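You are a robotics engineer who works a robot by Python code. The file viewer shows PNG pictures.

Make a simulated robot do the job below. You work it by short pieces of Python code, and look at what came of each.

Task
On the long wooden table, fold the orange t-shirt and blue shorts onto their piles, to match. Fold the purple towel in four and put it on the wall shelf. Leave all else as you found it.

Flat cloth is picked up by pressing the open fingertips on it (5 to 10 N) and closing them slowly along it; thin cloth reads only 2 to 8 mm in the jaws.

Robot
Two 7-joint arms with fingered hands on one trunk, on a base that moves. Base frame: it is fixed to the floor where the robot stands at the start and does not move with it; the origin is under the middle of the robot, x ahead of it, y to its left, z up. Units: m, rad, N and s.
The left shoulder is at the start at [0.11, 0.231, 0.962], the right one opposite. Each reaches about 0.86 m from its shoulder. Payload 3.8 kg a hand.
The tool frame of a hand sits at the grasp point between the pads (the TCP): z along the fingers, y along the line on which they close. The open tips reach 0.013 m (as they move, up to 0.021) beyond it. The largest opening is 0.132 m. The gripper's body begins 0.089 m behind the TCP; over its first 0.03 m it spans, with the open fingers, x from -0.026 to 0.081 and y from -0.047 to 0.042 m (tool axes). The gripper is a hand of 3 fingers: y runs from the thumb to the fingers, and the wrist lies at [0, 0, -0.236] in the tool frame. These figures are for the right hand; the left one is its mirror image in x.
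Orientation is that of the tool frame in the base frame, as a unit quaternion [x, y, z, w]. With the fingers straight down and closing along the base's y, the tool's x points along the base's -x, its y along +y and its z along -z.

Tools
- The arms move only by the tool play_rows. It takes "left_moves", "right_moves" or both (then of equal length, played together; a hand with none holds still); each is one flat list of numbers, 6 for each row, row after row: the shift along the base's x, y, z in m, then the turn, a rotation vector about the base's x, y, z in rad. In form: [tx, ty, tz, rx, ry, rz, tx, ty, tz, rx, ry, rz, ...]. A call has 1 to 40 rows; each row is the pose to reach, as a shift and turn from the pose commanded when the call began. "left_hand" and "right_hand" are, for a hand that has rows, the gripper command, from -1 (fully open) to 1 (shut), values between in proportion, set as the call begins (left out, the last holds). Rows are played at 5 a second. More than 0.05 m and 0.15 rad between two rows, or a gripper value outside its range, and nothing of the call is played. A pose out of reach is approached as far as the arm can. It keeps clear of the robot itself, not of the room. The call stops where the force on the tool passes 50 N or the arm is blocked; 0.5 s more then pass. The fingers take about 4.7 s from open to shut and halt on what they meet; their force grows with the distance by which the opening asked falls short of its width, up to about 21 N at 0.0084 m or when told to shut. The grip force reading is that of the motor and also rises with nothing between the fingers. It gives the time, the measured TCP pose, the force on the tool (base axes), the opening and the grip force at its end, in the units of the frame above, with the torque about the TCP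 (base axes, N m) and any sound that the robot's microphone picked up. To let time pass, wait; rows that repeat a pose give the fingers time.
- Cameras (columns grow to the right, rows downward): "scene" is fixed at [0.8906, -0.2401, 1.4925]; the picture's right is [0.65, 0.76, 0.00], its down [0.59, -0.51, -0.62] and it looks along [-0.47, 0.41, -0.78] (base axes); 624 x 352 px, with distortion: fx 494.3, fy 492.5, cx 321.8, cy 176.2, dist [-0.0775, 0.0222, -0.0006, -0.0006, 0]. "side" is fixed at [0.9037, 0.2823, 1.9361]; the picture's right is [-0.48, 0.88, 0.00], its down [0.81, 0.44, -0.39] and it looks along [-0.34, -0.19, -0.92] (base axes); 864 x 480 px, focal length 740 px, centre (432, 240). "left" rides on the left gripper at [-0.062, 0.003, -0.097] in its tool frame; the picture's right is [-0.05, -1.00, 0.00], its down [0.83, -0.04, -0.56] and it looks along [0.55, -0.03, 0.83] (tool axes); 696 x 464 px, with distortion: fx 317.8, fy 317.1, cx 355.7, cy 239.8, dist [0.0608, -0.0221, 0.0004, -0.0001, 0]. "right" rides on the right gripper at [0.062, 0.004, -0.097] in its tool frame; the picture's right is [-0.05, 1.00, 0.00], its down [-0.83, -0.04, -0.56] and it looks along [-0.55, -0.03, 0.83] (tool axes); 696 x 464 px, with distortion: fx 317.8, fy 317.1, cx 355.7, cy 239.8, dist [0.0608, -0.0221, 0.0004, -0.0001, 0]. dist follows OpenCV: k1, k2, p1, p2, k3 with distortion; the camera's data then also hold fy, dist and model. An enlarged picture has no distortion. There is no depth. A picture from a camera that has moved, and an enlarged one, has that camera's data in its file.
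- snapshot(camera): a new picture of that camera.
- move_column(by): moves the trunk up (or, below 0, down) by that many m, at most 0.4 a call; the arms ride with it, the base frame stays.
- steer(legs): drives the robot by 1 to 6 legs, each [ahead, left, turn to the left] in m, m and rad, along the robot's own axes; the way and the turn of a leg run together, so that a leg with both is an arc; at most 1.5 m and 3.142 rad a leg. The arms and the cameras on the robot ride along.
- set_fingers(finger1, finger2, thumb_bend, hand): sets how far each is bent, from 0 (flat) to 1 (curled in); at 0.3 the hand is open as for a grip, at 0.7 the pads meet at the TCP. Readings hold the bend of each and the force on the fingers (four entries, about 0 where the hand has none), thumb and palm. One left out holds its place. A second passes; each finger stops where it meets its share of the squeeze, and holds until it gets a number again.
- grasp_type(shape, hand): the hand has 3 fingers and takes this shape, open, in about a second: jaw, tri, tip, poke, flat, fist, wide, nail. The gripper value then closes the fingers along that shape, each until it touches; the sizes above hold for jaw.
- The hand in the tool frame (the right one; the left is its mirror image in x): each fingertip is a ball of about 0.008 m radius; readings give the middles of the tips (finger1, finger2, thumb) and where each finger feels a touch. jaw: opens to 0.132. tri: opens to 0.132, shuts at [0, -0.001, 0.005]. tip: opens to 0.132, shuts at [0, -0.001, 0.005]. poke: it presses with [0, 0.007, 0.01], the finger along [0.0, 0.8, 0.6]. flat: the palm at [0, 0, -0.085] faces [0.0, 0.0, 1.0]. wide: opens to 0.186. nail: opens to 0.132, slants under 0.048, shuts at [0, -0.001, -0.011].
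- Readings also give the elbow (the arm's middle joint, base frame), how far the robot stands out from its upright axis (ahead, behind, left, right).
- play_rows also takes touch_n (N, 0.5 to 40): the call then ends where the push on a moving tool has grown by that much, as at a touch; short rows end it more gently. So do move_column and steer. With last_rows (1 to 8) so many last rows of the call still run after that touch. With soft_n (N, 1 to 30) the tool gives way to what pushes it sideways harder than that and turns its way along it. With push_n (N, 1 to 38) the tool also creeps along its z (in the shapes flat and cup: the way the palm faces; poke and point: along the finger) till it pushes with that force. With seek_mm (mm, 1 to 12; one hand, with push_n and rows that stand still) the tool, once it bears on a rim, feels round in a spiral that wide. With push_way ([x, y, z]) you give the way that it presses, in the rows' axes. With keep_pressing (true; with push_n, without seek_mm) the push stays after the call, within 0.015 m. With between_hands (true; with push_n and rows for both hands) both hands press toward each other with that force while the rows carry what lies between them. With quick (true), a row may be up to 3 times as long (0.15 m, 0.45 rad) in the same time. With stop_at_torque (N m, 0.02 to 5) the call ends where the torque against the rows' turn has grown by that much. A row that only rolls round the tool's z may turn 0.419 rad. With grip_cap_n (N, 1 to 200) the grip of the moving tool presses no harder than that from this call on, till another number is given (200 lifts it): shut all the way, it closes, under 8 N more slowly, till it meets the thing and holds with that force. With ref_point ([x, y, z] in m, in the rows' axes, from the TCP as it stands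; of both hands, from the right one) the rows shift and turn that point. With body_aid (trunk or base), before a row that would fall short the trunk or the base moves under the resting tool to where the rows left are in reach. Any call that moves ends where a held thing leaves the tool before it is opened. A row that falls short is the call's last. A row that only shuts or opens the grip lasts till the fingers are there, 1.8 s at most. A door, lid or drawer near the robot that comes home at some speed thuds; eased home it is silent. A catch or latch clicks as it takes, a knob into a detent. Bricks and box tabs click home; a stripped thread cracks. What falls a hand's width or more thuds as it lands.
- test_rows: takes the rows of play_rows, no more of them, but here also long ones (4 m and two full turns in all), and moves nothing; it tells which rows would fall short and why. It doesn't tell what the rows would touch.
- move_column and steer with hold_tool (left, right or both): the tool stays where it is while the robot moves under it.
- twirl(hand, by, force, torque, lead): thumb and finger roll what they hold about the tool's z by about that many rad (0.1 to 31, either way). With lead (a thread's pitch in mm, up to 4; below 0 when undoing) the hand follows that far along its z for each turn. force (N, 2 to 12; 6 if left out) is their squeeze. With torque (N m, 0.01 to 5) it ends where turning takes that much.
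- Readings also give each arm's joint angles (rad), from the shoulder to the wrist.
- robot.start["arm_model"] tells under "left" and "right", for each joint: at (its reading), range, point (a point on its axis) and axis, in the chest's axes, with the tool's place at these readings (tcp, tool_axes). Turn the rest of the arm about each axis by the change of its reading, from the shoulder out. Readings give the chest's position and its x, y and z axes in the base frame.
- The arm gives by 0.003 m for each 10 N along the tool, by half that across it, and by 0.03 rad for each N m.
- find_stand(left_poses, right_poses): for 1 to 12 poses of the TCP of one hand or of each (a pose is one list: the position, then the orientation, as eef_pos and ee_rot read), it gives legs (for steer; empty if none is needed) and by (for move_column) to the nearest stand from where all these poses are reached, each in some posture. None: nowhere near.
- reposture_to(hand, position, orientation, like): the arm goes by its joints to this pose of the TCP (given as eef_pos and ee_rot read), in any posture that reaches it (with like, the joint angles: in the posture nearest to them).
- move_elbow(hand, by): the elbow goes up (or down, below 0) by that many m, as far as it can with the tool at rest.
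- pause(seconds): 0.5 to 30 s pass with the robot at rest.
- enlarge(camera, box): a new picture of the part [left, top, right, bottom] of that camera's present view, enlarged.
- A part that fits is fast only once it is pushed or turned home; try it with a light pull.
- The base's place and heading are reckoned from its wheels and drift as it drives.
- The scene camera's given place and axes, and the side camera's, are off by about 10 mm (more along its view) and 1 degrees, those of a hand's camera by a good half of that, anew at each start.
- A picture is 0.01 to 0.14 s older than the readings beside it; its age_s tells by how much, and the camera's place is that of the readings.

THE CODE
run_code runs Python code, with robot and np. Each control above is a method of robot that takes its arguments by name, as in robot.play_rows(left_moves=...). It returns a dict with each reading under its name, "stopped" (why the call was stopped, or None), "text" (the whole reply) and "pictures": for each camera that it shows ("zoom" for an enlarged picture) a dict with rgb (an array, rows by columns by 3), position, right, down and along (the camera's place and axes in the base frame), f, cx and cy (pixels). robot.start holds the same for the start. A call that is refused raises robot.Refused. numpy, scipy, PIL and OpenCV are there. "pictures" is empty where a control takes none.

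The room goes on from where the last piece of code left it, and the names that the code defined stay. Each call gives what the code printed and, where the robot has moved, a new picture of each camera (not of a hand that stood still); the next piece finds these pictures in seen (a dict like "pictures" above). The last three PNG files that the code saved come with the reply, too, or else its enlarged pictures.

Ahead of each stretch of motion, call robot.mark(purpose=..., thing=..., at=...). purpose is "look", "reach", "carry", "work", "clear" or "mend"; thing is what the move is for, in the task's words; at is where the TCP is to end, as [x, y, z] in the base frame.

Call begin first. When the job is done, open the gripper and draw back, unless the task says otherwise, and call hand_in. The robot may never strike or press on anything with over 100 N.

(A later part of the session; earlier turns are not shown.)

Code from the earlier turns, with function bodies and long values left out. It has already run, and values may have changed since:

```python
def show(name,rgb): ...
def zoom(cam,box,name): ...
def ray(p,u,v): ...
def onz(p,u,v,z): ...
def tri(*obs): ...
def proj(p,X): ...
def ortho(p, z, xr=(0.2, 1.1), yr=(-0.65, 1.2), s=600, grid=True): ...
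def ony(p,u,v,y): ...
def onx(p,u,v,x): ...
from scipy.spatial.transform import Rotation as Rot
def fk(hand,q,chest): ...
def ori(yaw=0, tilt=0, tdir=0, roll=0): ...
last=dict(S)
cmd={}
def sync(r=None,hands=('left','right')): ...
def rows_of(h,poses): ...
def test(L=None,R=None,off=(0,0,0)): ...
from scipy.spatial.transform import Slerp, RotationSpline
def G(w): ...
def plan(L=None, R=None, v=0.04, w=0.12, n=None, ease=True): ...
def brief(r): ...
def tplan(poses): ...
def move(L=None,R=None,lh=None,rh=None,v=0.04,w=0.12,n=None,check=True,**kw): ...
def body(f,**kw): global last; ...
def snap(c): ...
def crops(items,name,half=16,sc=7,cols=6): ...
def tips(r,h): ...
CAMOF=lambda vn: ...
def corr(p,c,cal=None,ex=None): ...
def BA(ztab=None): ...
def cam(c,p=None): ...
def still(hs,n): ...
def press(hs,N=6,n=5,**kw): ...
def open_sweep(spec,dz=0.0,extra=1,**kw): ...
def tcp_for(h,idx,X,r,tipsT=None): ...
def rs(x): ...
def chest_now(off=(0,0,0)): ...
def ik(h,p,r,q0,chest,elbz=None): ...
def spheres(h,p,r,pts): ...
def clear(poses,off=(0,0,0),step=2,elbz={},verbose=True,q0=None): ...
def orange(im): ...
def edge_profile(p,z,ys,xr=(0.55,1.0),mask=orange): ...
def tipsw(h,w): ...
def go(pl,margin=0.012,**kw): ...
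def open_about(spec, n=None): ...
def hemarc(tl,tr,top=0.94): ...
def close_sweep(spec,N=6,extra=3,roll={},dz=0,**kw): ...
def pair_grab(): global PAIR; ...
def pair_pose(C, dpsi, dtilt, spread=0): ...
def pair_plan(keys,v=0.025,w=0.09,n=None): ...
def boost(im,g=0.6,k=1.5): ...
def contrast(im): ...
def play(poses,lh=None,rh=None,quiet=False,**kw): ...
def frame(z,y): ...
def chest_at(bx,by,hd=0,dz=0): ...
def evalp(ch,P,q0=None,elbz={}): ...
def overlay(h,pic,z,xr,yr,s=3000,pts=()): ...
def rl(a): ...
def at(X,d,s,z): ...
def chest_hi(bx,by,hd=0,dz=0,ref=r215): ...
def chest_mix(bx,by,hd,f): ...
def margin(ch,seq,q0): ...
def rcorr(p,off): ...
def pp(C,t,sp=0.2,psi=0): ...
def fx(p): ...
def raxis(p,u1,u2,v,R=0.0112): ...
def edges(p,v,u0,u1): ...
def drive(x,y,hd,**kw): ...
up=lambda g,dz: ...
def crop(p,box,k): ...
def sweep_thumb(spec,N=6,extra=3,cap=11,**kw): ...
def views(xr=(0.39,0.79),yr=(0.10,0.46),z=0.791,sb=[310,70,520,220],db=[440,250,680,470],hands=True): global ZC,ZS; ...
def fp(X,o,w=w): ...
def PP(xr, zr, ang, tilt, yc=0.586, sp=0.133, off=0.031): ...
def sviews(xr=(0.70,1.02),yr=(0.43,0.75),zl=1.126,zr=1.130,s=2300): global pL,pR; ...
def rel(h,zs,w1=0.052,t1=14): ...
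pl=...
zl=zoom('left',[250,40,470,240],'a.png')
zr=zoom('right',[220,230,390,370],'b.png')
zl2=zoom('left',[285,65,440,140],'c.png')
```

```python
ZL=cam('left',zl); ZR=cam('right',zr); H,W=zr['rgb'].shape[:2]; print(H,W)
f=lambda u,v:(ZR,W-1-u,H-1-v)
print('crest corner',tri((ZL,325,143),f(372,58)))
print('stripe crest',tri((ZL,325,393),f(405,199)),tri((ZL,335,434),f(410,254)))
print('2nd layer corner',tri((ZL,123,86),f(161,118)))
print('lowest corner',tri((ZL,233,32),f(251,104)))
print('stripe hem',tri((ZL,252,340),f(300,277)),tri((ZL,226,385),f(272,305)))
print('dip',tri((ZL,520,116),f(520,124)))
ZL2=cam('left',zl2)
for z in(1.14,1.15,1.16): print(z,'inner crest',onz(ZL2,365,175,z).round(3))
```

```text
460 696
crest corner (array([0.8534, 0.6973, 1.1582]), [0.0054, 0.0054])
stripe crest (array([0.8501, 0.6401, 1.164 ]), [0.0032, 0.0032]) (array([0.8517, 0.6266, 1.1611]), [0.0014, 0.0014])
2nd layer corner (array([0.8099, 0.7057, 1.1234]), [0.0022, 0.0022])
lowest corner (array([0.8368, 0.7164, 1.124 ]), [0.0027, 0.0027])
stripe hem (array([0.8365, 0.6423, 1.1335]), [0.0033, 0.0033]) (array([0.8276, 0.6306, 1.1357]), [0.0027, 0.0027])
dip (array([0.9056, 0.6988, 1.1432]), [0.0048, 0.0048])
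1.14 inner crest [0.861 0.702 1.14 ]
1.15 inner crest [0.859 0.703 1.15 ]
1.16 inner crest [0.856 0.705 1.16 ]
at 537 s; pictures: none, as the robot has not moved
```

```python
w=0.040
for tl in (10,13,16,19):
    t=tcp_for('left',[0,1],(0.833,0.676,1.141),ori(90,tl),tipsw('left',w))
    t2=(t[0]+[-0.012,0,0.036],t[1])
    pl=plan(L=[((0.85,0.672,1.19),ori(89,tl)),t,t2],v=0.012)
    print(tl,t[0].round(3),tplan(pl)[:160]); clear(pl,step=1)
```

```text
10 [0.859 0.676 1.151] left hand would fall short: row 4, 5, 6, 7, 8, 9, 11, 12, 13 (row 4: the arm is stretched; short by 0.007 m and 0.017 rad; the last pose is in reach with the tr
left q end [ 2.17  0.38 -1.59  0.19 -1.25  1.73  0.27] elbow [0.53  0.727 1.31 ]
{('left', 'ikerr'): (np.float64(0.005), 4), ('left', 'shelf'): (np.float64(0.038), 7, 'hand')}
13 [0.859 0.676 1.152] every row is in reach
left q end [ 2.06  0.52 -1.11  0.53 -1.7   1.77  0.45] elbow [0.537 0.778 1.303]
{('left', 'shelf'): (np.float64(0.039), 7, 'hand')}
16 [0.858 0.676 1.153] every row is in reach
left q end [ 2.03  0.6  -1.1   0.71 -1.7   1.74  0.55] elbow [0.538 0.804 1.299]
{('left', 'shelf'): (np.float64(0.04), 7, 'hand')}
19 [0.858 0.676 1.155] every row is in reach
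left q end [ 2.01  0.65 -1.09  0.85 -1.72  1.71  0.62] elbow [0.537 0.824 1.295]
{('left', 'shelf'): (np.float64(0.04), 7, 'hand')}
at 537 s; pictures: scene, side
```

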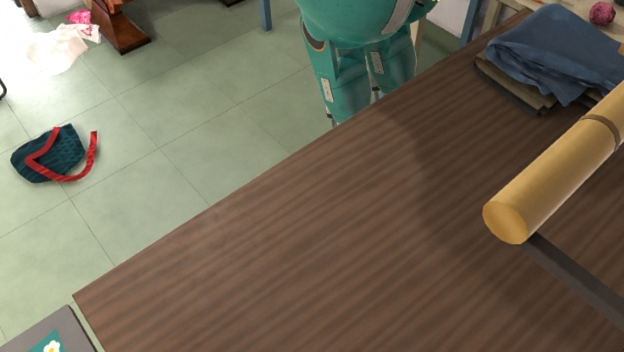

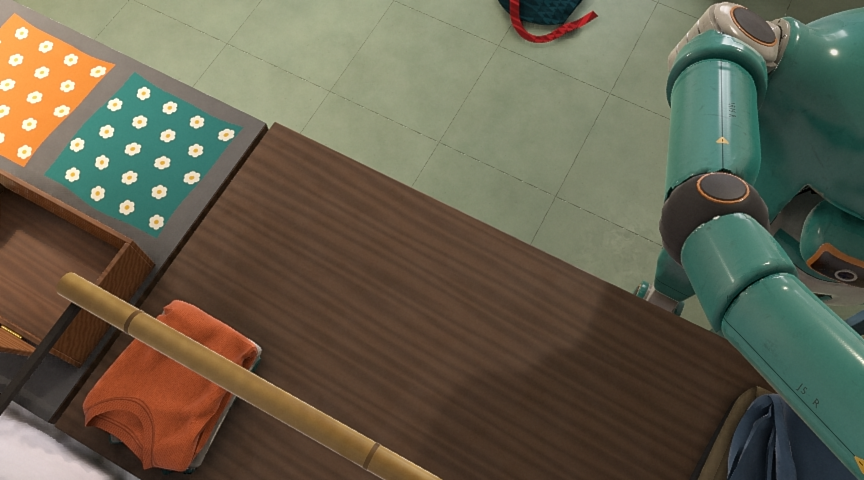

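```python
w=0.038
t=tcp_for('left',[0,1],(0.833,0.677,1.1425),ori(90,14),tipsw('left',w))
pl=plan(L=[((0.852,0.674,1.185),ori(89,14)),t],v=0.012)
robot.mark(purpose='mend',thing='purple towel',at=[float(x) for x in t[0]])
r=go(pl,margin=0.003,lh=G(w))
print(tips(last,'left').round(4))
zl=zoom('left',[180,40,560,320],'a.png'); show('a.png',boost(zl['rgb'],0.7,1.5))
zr=zoom('right',[200,230,390,400],'b.png'); show('b.png',boost(zr['rgb'][::-1,::-1],0.7,1.6))
```

```text
{('left', 'shelf'): (np.float64(0.04), 7, 'hand')}
t 539.1 stopped: None
  left pos [0.8584, 0.6785, 1.1541] F [0.4, 0.2, -0.8] w 0.0382 ff 0.0 [0.0, 0.0, 0.0, 0.0, 0.0, 0.0] q [1.993, 0.546, -1.114, 0.618, -1.703, 1.703, 0.489] elb [0.5441, 0.793, 1.2831]
  right pos [0.7812, 0.5353, 1.2224] F [0.4, -0.5, -0.4] w 0.0522 ff 0.0 [0.0, 0.0, 0.1, 0.0, 0.0, 0.0] q [2.142, 0.443, -1.066, 0.775, 1.484, -1.855, -2.304] elb [0.5302, 0.3509, 1.3208]
[[0.8338 0.6909 1.1433]
 [0.8339 0.6665 1.143 ]
 [0.8878 0.6791 1.1574]]
at 539 s; pictures: scene, left, side, a.png, b.png
```

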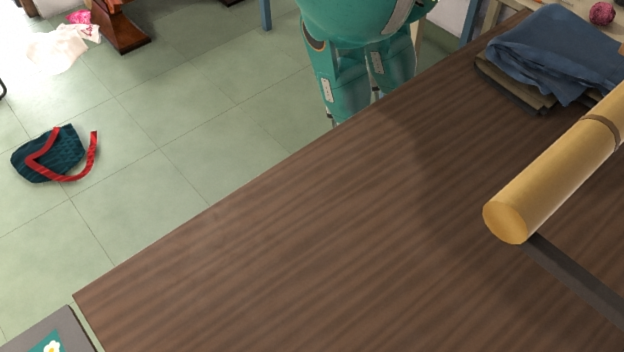

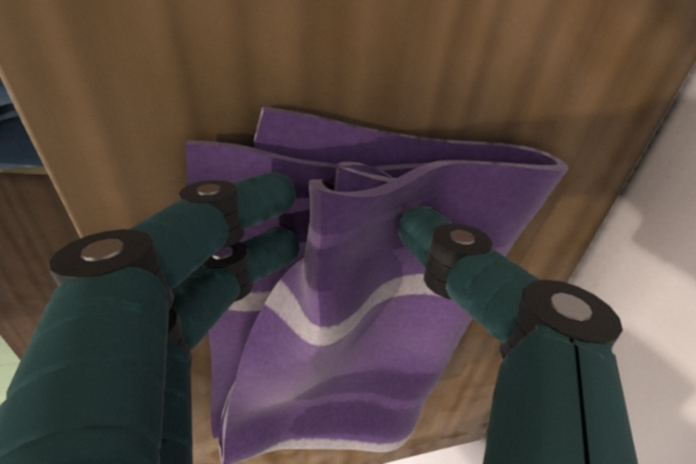

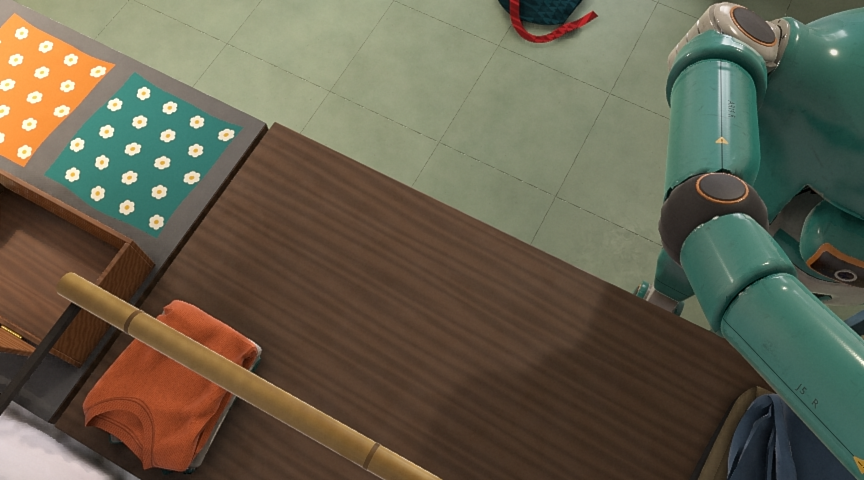

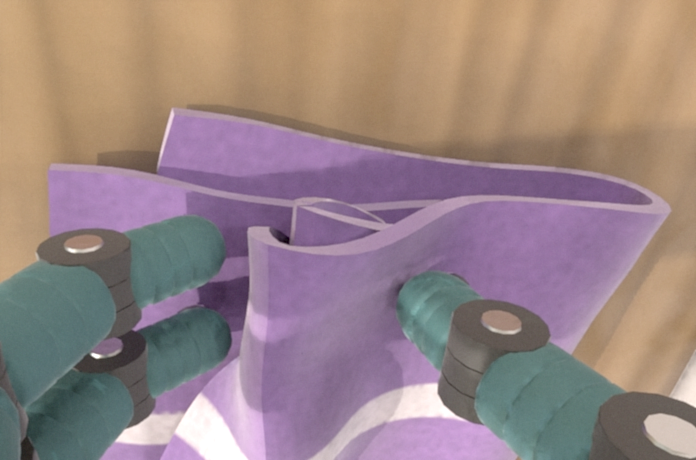

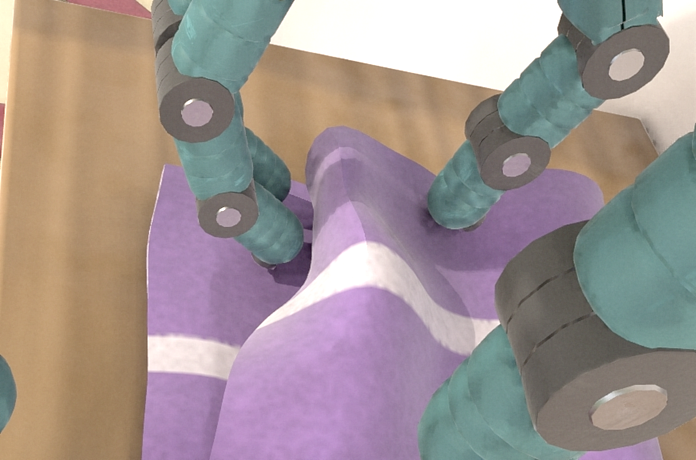

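```python
o=ori(90,14); rows=[]
for i in range(10):
    u=min(1,(i+1)/6); wi=max(0.005,0.038-0.0056*(i+1))
    rows.append(tcp_for('left',[0,1],(0.833+0.007*u,0.677,1.1425-0.003*min(1,(i+1)/2)),o,tipsw('left',wi)))
robot.mark(purpose='mend',thing='purple towel',at=[0.852,0.677,1.185])
r=play({'left':rows},lh=1,grip_cap_n=8)
p=cmd['left'][0]
r=go(plan(L=[(p+[0.001,0,0.018],o),(p+[0.004,0,0.038],ori(90,13))],v=0.012),margin=0.003)
print(tips(last,'left').round(4))
zl=zoom('left',[180,40,560,320],'a.png'); show('a.png',boost(zl['rgb'],0.7,1.5))
zr=zoom('right',[200,240,400,420],'b.png'); show('b.png',boost(zr['rgb'][::-1,::-1],0.7,1.6))
```

```text
t 541.4 stopped: None
  left pos [0.8494, 0.678, 1.1476] F [0.4, 0.3, 1.4] w 0.0025 ff 7.4 [0.0, 0.0, 0.0, 0.0, 0.0, 0.0] q [1.96, 0.6, -1.107, 0.756, -1.695, 1.707, 0.565] elb [0.5441, 0.8119, 1.277]
  right pos [0.7812, 0.5356, 1.2221] F [0.2, -0.2, -0.3] w 0.0522 ff 0.0 [0.0, 0.0, 0.0, 0.0, 0.0, 0.0] q [2.14, 0.443, -1.066, 0.775, 1.484, -1.855, -2.304] elb [0.5299, 0.3519, 1.321]
{('left', 'shelf'): (np.float64(0.04), 0, 'hand')}
t 542.7 stopped: None
  left pos [0.8531, 0.6775, 1.1848] F [-0.1, 0.2, -1.0] w 0.0022 ff 7.7 [0.0, 0.0, 0.1, 0.1, 0.1, 0.1] q [2.077, 0.482, -1.122, 0.438, -1.696, 1.751, 0.396] elb [0.5369, 0.7651, 1.303]
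  right pos [0.7811, 0.5353, 1.2224] F [0.5, -0.5, -0.1] w 0.0522 ff 0.0 [0.0, 0.0, 0.1, 0.0, 0.0, 0.0] q [2.142, 0.443, -1.066, 0.773, 1.484, -1.855, -2.306] elb [0.5299, 0.3519, 1.321]
[[0.8488 0.6889 1.1775]
 [0.8474 0.6656 1.1772]
 [0.8718 0.6779 1.1839]]
at 543 s; pictures: scene, left, side, a.png, b.png
```

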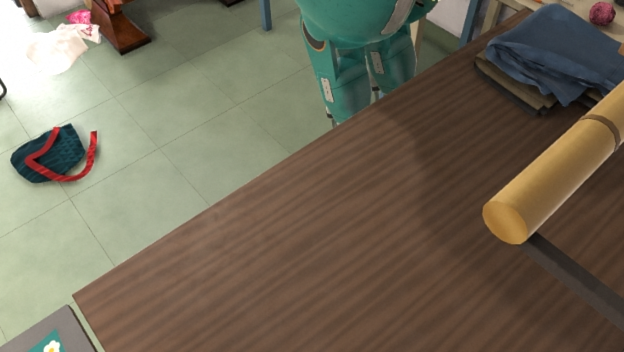

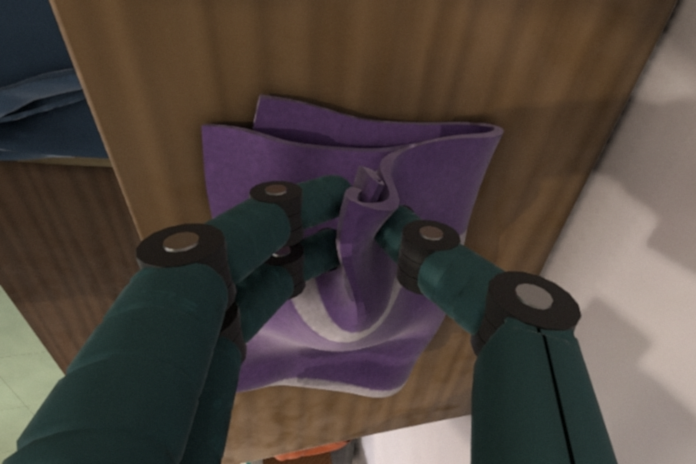

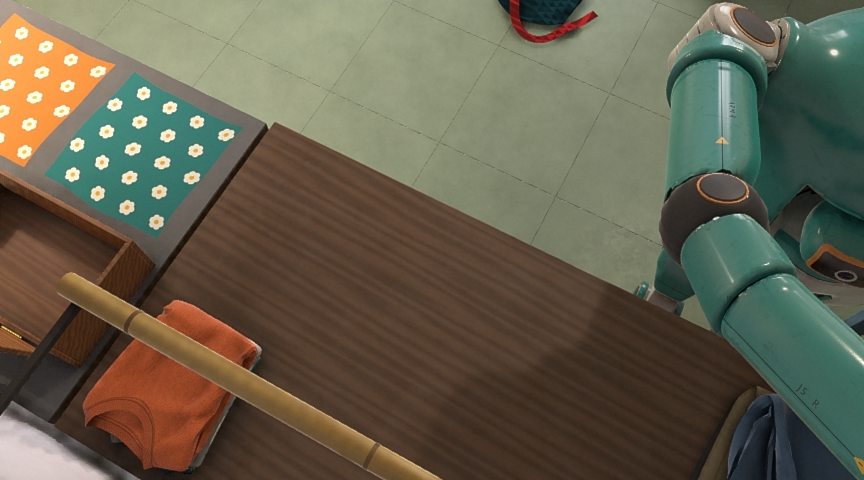

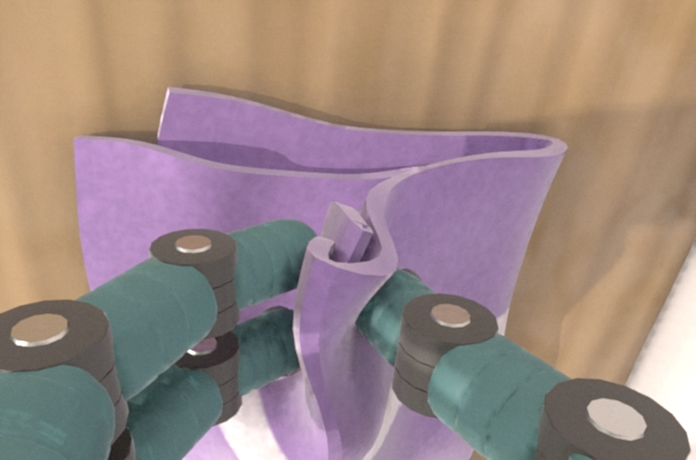

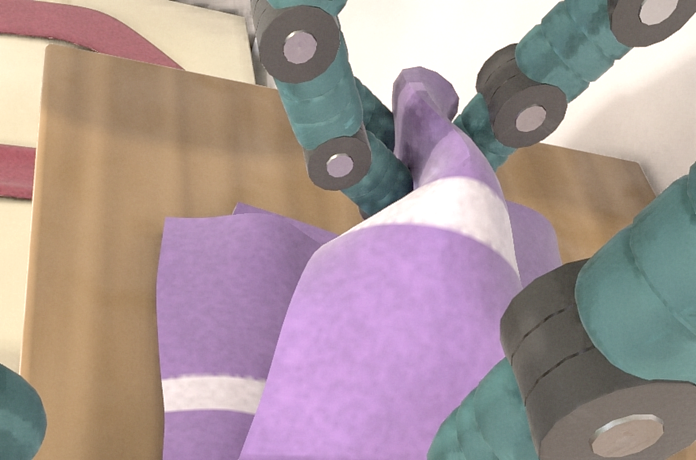

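```python
h='left'; p,r0=cmd[h]; X0=p+r0.apply(tipsw(h,0.005)[2]); rows=[]
for i in range(9):
    u=(i+1)/9; wi=min(0.05,0.005+0.0056*(i+1))
    rows.append(tcp_for(h,2,X0+[-0.004*u,0,0.012*min(1,(i+1)/2)+0.022*u],ori(90,13+2*u),tipsw(h,wi)))
robot.mark(purpose='clear',thing='purple towel',at=[float(x) for x in rows[-1][0]])
r=go({h:rows},margin=0.003,lh=G(0.05))
sviews(zl=1.133,zr=1.137)
zl=zoom('left',[220,30,560,260],'b.png'); show('b.png',boost(zl['rgb'],0.7,1.5))
zr=zoom('right',[130,60,420,380],'c.png'); show('c.png',boost(zr['rgb'][::-1,::-1],0.7,1.6))
```

```text
{}
t 545.1 stopped: None
  left pos [0.8281, 0.6775, 1.2115] F [0.1, 0.3, -0.6] w 0.0497 ff 0.0 [0.0, 0.2, 0.1, 0.1, 0.0, 0.0] q [2.061, 0.628, -1.091, 0.761, -1.669, 1.798, 0.576] elb [0.5331, 0.8121, 1.311]
  right pos [0.7813, 0.5354, 1.2222] F [0.3, -0.3, -0.1] w 0.0522 ff 0.1 [0.0, 0.0, 0.0, 0.0, 0.1, 0.0] q [2.142, 0.443, -1.066, 0.775, 1.484, -1.855, -2.304] elb [0.5299, 0.351, 1.321]
[[0.7974 0.6897 1.1983]
 [0.7972 0.6658 1.1983]
 [0.8622 0.677  1.2164]]
[[0.7488 0.5244 1.2089]
 [0.7499 0.5481 1.2092]
 [0.8167 0.5333 1.2274]]
at 545 s; pictures: scene, left, side, a.png, b.png, c.png
```

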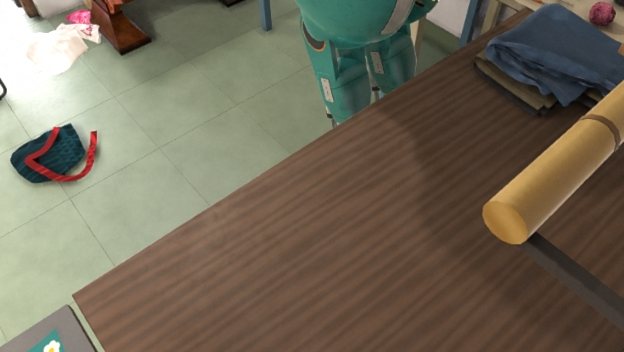

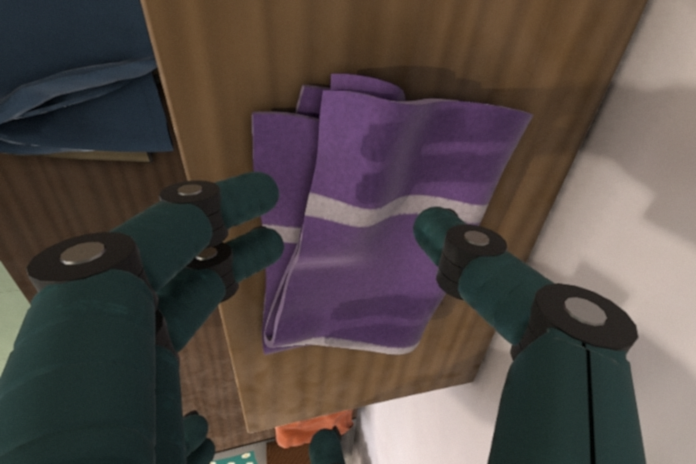

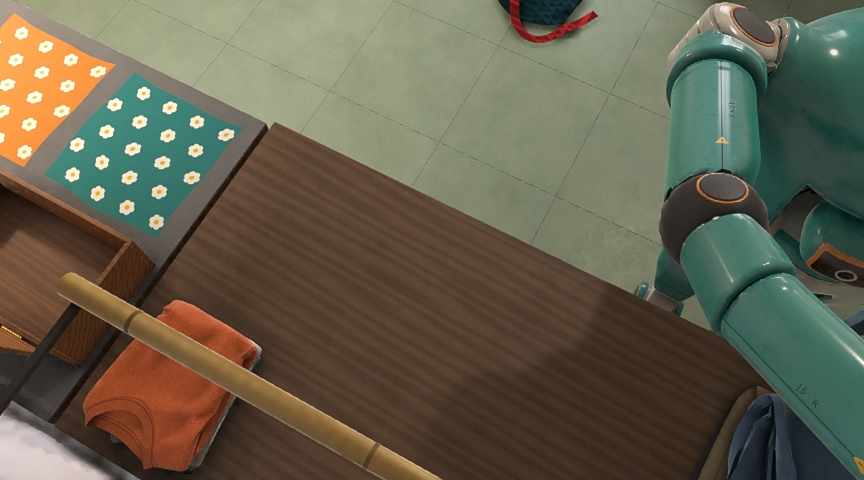

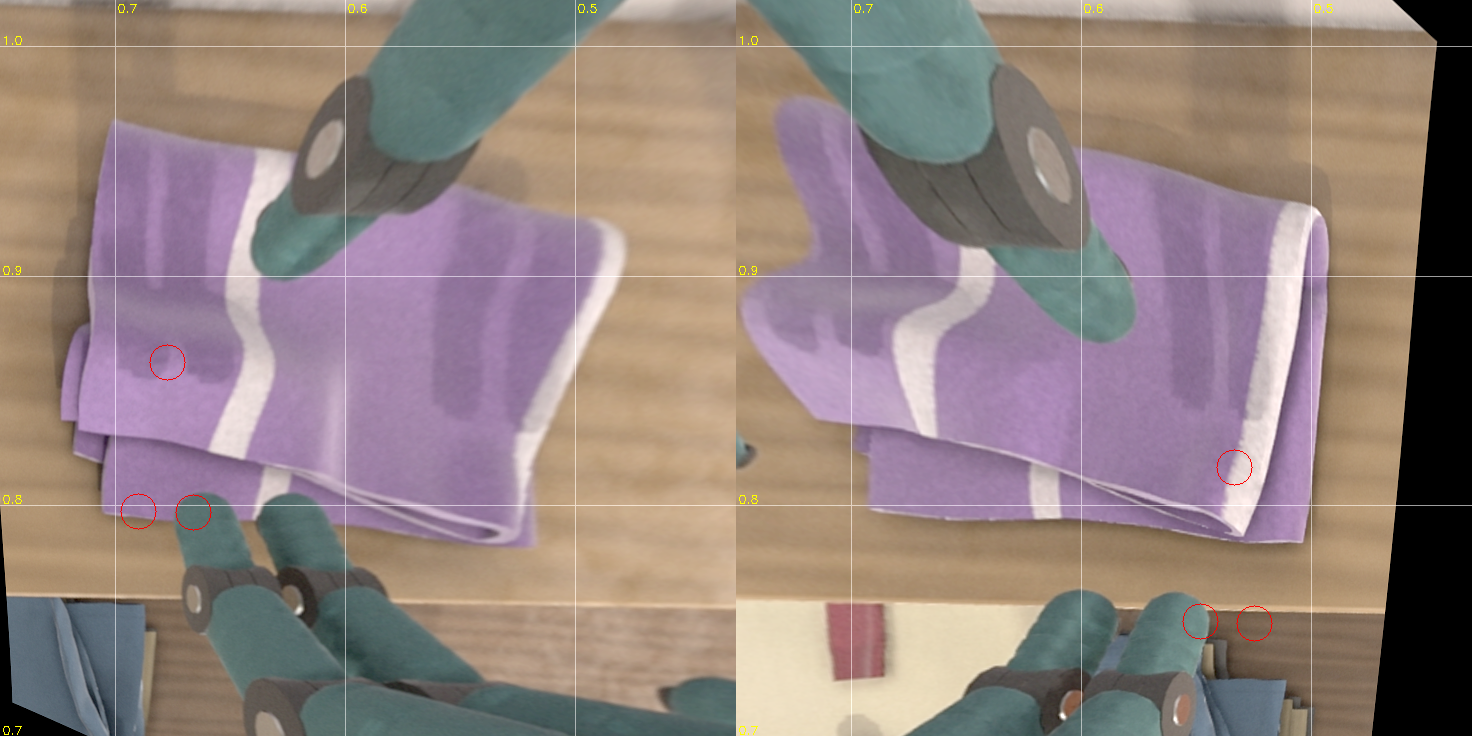

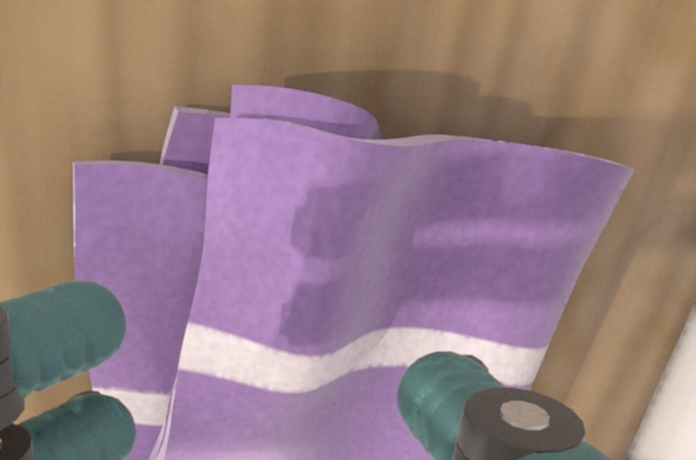

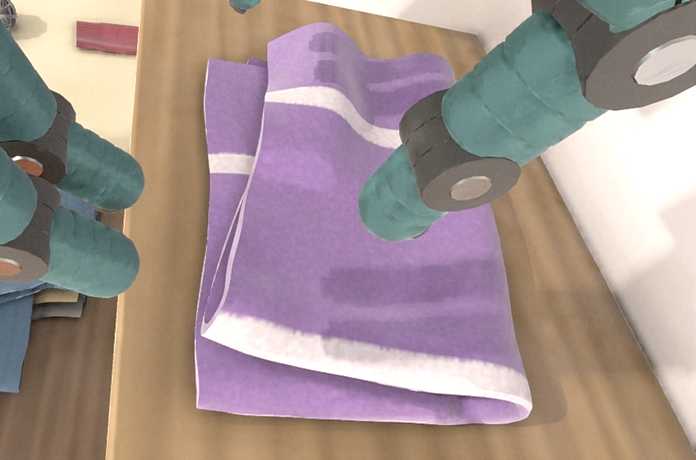

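```python
zl=zoom('left',[240,55,460,200],'a.png'); show('a.png',boost(zl['rgb'],0.7,1.5))
zr=zoom('right',[210,260,390,380],'b.png'); show('b.png',boost(zr['rgb'][::-1,::-1],0.7,1.6))
zl2=zoom('left',[240,200,460,370],'c.png'); show('c.png',boost(zl2['rgb'],0.7,1.6))
```

```text
at 545 s; pictures: a.png, b.png, c.png
```

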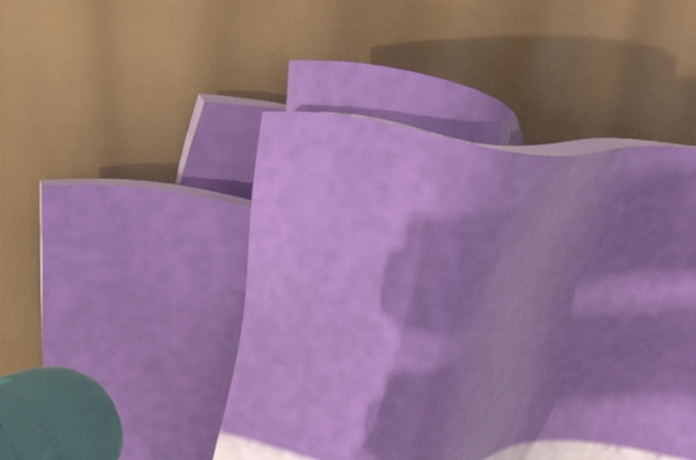

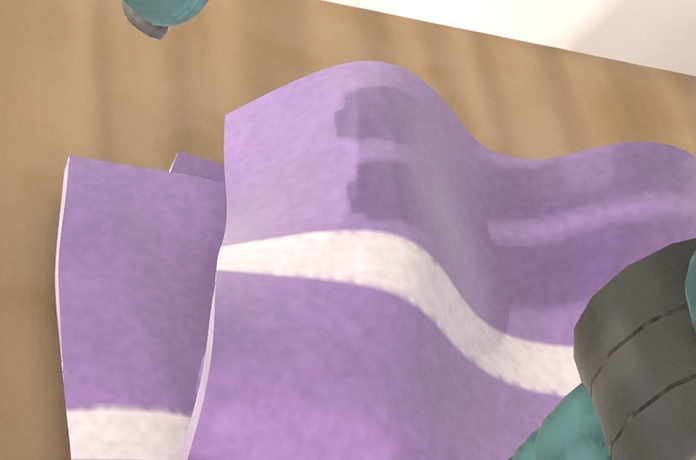

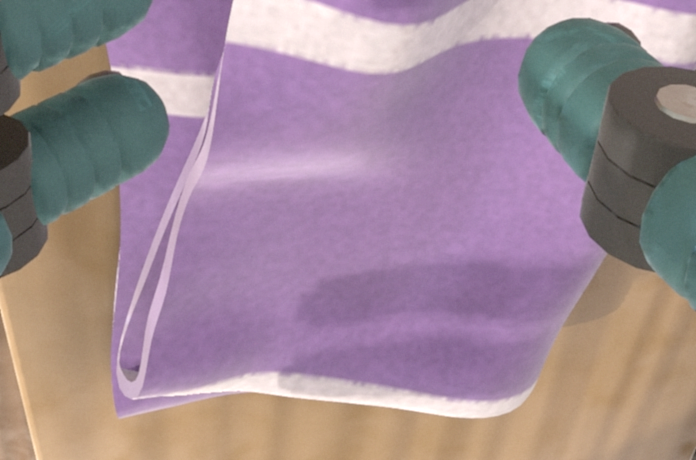

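```python
ZL=cam('left',zl); ZL2=cam('left',zl2); ZR=cam('right',zr); H,W=zr['rgb'].shape[:2]
f=lambda u,v:(ZR,W-1-u,H-1-v)
print('top corner',tri((ZL,261,112),f(225,115)))
print('2nd corner',tri((ZL,41,181),f(68,156)))
print('lowest',tri((ZL,200,94),f(177,153)))
print('stripe hem',tri((ZL,219,433),f(219,247)))
print('crest edge',tri((ZL,490,147),f(370,61)),tri((ZL,530,150),f(390,63)),tri((ZL,450,137),f(350,63)))
print('dip edge',tri((ZL,660,143),f(520,158)))
for z in (1.135,1.145,1.155): print(z,'inner corner',onz(ZL,289,61,z).round(3),'inner back',onz(ZL,520,135,z).round(3))
pR=cam('right',snap('right')); pL=cam('left',snap('left'))
zr2=zoom('right',[300,60,420,160],'a.png'); show('a.png',boost(zr2['rgb'],0.7,1.6))
```

```text
top corner (array([0.8351, 0.7155, 1.1369]), [0.0027, 0.0027])
2nd corner (array([0.7991, 0.7039, 1.1281]), [0.0019, 0.0019])
lowest (array([0.8271, 0.7162, 1.1236]), [0.0027, 0.0027])
stripe hem (array([0.8253, 0.663 , 1.1432]), [0.0025, 0.0025])
crest edge (array([0.8649, 0.7144, 1.158 ]), [0.0012, 0.0012]) (array([0.8704, 0.7142, 1.1587]), [0.0005, 0.0005]) (array([0.86  , 0.7152, 1.1559]), [0.0021, 0.0021])
dip edge (array([0.9083, 0.7104, 1.1401]), [0.0048, 0.0048])
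1.135 inner corner [0.837 0.723 1.135] inner back [0.878 0.712 1.135]
1.145 inner corner [0.835 0.724 1.145] inner back [0.874 0.714 1.145]
1.155 inner corner [0.833 0.726 1.155] inner back [0.87  0.716 1.155]
at 545 s; pictures: a.png
```

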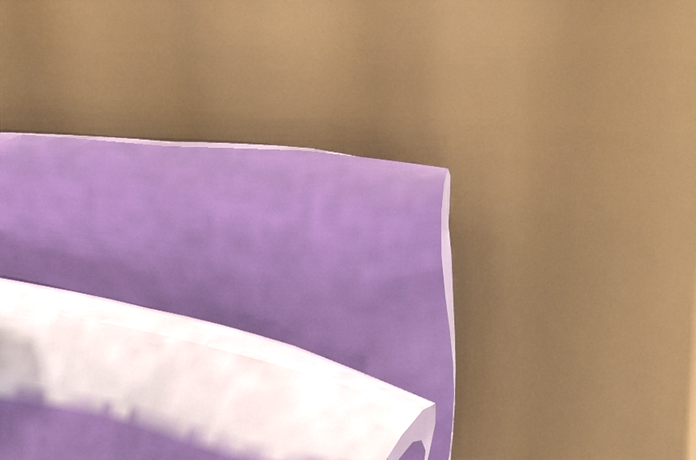

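```python
w=0.04
def fl(X,tl): return tcp_for('left',[0,1],X,ori(90,tl),tipsw('left',w))
L=[fl((0.86,0.684,1.196),23),fl((0.90,0.689,1.178),27),fl((0.903,0.689,1.158),27),fl((0.888,0.687,1.149),26),fl((0.865,0.684,1.146),25),fl((0.84,0.680,1.1448),24),fl((0.822,0.677,1.149),23),fl((0.805,0.675,1.175),21),fl((0.795,0.675,1.205),19)]
pl=plan(L=L,v=0.009,w=0.06)
print(len(pl['left']),tplan(pl)); clear(pl,step=1)
print([(p+o.apply(np.mean(tipsw('left',w)[:2],0)))[[0,2]].round(3).tolist() for p,o in pl['left']])
```

```text
37 left hand would fall short: row 13, 14, 15, 16 (row 13: the arm is stretched; short by 0.01 m and 0.017 rad; another posture of the arm reaches the last pose; with body_aid the robot looks for a place from which the rows are in reach)
left q end [ 2.23  0.76 -1.55  0.96 -1.3   1.56  0.67] elbow [0.507 0.838 1.356]
{('left', 'ikerr'): (np.float64(0.004), 13), ('left', 'shelf'): (np.float64(0.043), 23, 'hand')}
[[0.802, 1.201], [0.804, 1.2], [0.807, 1.2], [0.812, 1.2], [0.817, 1.2], [0.824, 1.199], [0.832, 1.198], [0.841, 1.198], [0.85, 1.197], [0.859, 1.196], [0.869, 1.195], [0.879, 1.192], [0.889, 1.187], [0.896, 1.183], [0.9, 1.177], [0.902, 1.168], [0.903, 1.159], [0.898, 1.153], [0.888, 1.149], [0.88, 1.147], [0.871, 1.146], [0.862, 1.146], [0.853, 1.145], [0.844, 1.145], [0.835, 1.145], [0.826, 1.148], [0.819, 1.151], [0.813, 1.158], [0.809, 1.167], [0.805, 1.176], [0.801, 1.183], [0.799, 1.19], [0.797, 1.195], [0.796, 1.199], [0.796, 1.203], [0.795, 1.204], [0.795, 1.205]]
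at 545 s; pictures: scene, side
```

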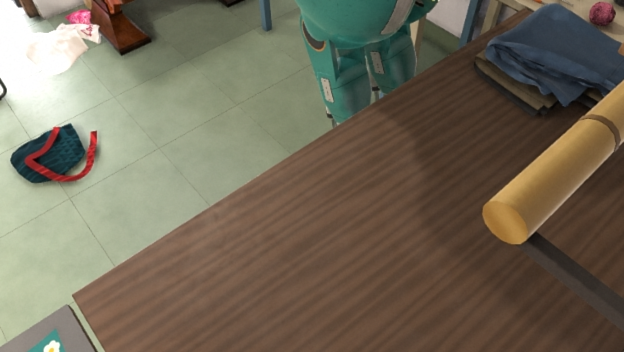

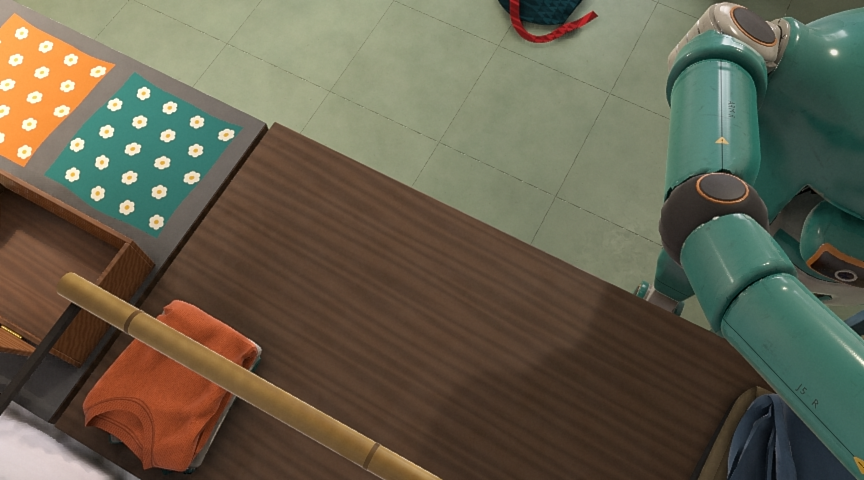

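```python
L=[fl((0.86,0.684,1.194),26),fl((0.898,0.689,1.178),32),fl((0.902,0.689,1.158),32),fl((0.888,0.687,1.149),29),fl((0.868,0.684,1.146),25)]
pl=plan(L=L,v=0.012,w=0.07)
robot.mark(purpose='mend',thing='purple towel',at=[float(x) for x in L[-1][0]])
r=go(pl,margin=0.003,lh=G(w))
sviews(zl=1.133,zr=1.137)
zl=zoom('left',[120,60,520,330],'b.png'); show('b.png',boost(zl['rgb'],0.7,1.5))
zr=zoom('right',[190,240,400,400],'c.png'); show('c.png',boost(zr['rgb'][::-1,::-1],0.7,1.6))
```

```text
{('left', 'shelf'): (np.float64(0.045), 15, 'hand')}
t 548.8 stopped: None
  left pos [0.8923, 0.6853, 1.162] F [0.3, -0.2, 0.6] w 0.0389 ff 0.0 [0.0, 0.1, 0.0, 0.0, 0.1, 0.0] q [1.962, 0.621, -1.134, 0.766, -1.768, 1.534, 0.559] elb [0.5429, 0.819, 1.279]
  right pos [0.7812, 0.5354, 1.2221] F [0.4, -0.5, -0.3] w 0.0522 ff 0.0 [0.0, 0.0, 0.0, 0.0, 0.0, 0.0] q [2.14, 0.443, -1.066, 0.775, 1.484, -1.855, -2.306] elb [0.5299, 0.351, 1.321]
[[0.8689 0.6967 1.1454]
 [0.8689 0.6727 1.1457]
 [0.92   0.6851 1.1705]]
[[0.7487 0.5244 1.2088]
 [0.7498 0.5481 1.2091]
 [0.8166 0.5333 1.2273]]
at 549 s; pictures: scene, left, side, a.png, b.png, c.png
```

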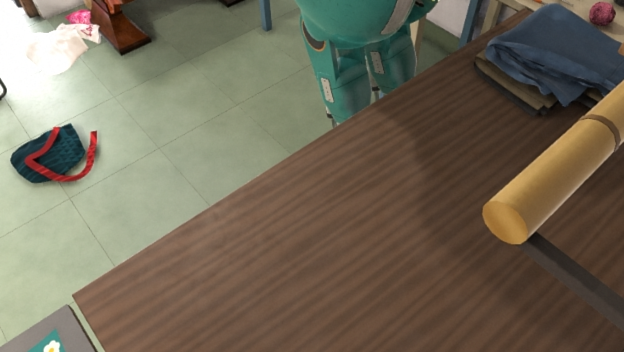

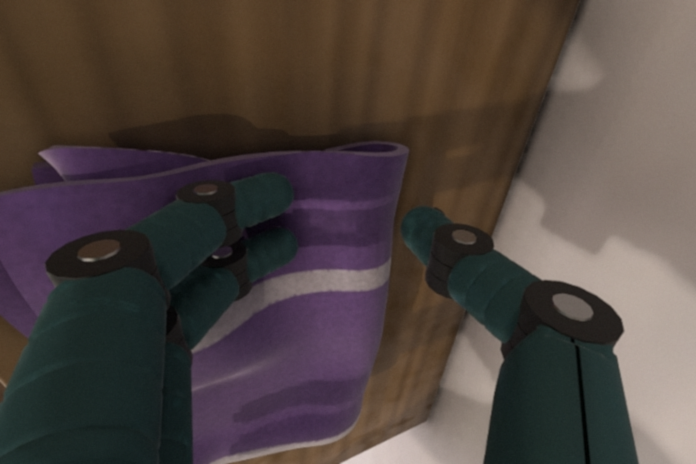

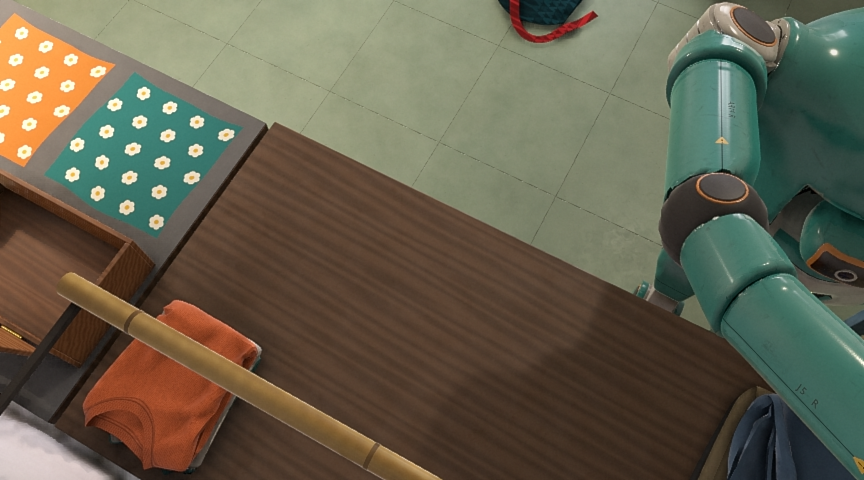

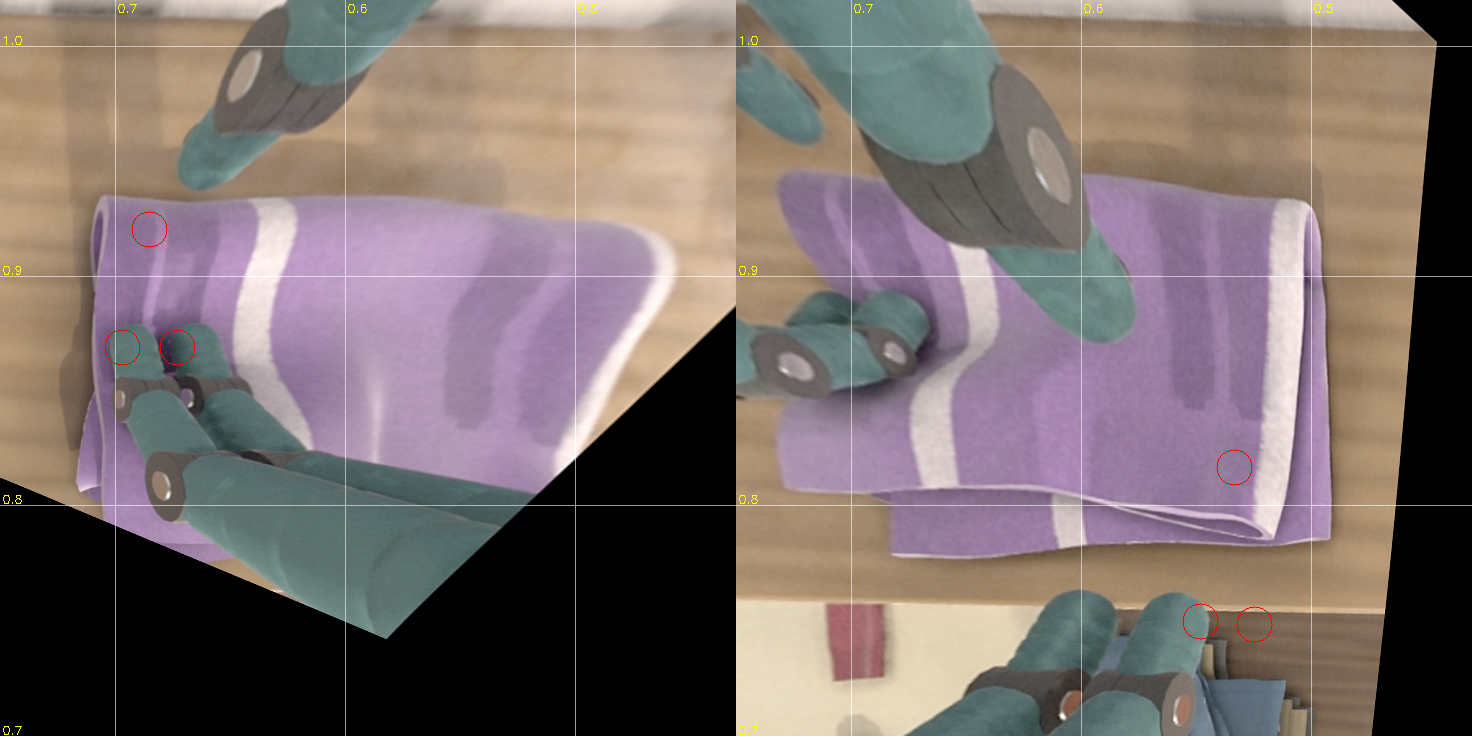

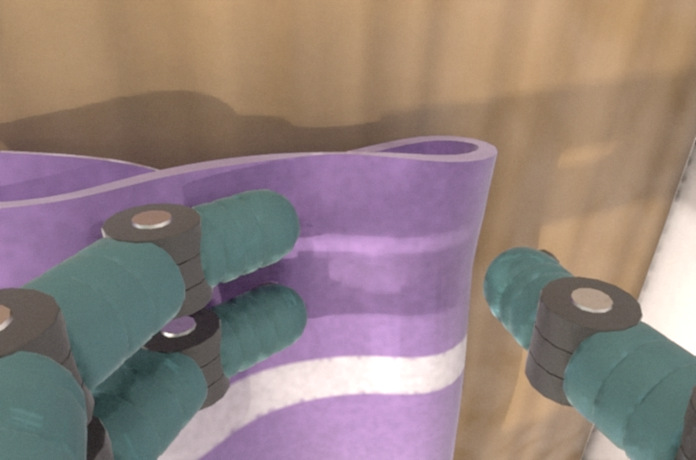

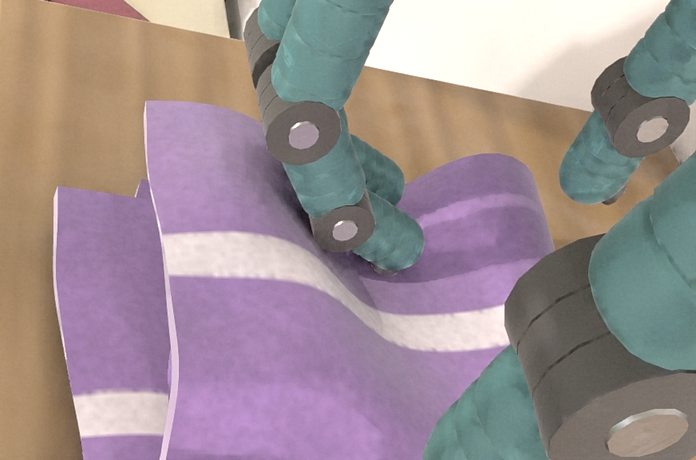

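```python
L=[fl((0.869,0.685,1.165),25),fl((0.85,0.69,1.19),23),fl((0.80,0.70,1.205),19)]
pl=plan(L=L,v=0.014,w=0.07)
robot.mark(purpose='clear',thing='purple towel',at=[float(x) for x in L[-1][0]])
r=go(pl,margin=0.003)
sviews(zl=1.133,zr=1.137)
zl=zoom('left',[160,60,520,300],'b.png'); show('b.png',boost(zl['rgb'],0.7,1.5))
zr=zoom('right',[130,60,420,380],'c.png'); show('c.png',boost(zr['rgb'][::-1,::-1],0.7,1.6))
```

```text
{('left', 'shelf'): (np.float64(0.048), 0, 'hand')}
t 551.3 stopped: None
  left pos [0.8252, 0.7015, 1.2185] F [0.1, 0.1, -0.8] w 0.0392 ff 0.1 [0.0, 0.0, 0.1, 0.1, 0.0, 0.0] q [2.03, 0.752, -1.089, 0.955, -1.665, 1.759, 0.644] elb [0.5271, 0.8528, 1.3088]
  right pos [0.7813, 0.5355, 1.2222] F [0.3, -0.5, -0.1] w 0.0522 ff 0.3 [0.1, 0.0, 0.0, 0.0, 0.1, 0.0] q [2.14, 0.443, -1.066, 0.775, 1.484, -1.855, -2.304] elb [0.5299, 0.351, 1.321]
[[0.8002 0.7129 1.2045]
 [0.8003 0.6889 1.2047]
 [0.8536 0.7012 1.224 ]]
[[0.7488 0.5245 1.2089]
 [0.7499 0.5482 1.2092]
 [0.8167 0.5334 1.2274]]
at 551 s; pictures: scene, left, side, a.png, b.png, c.png
```

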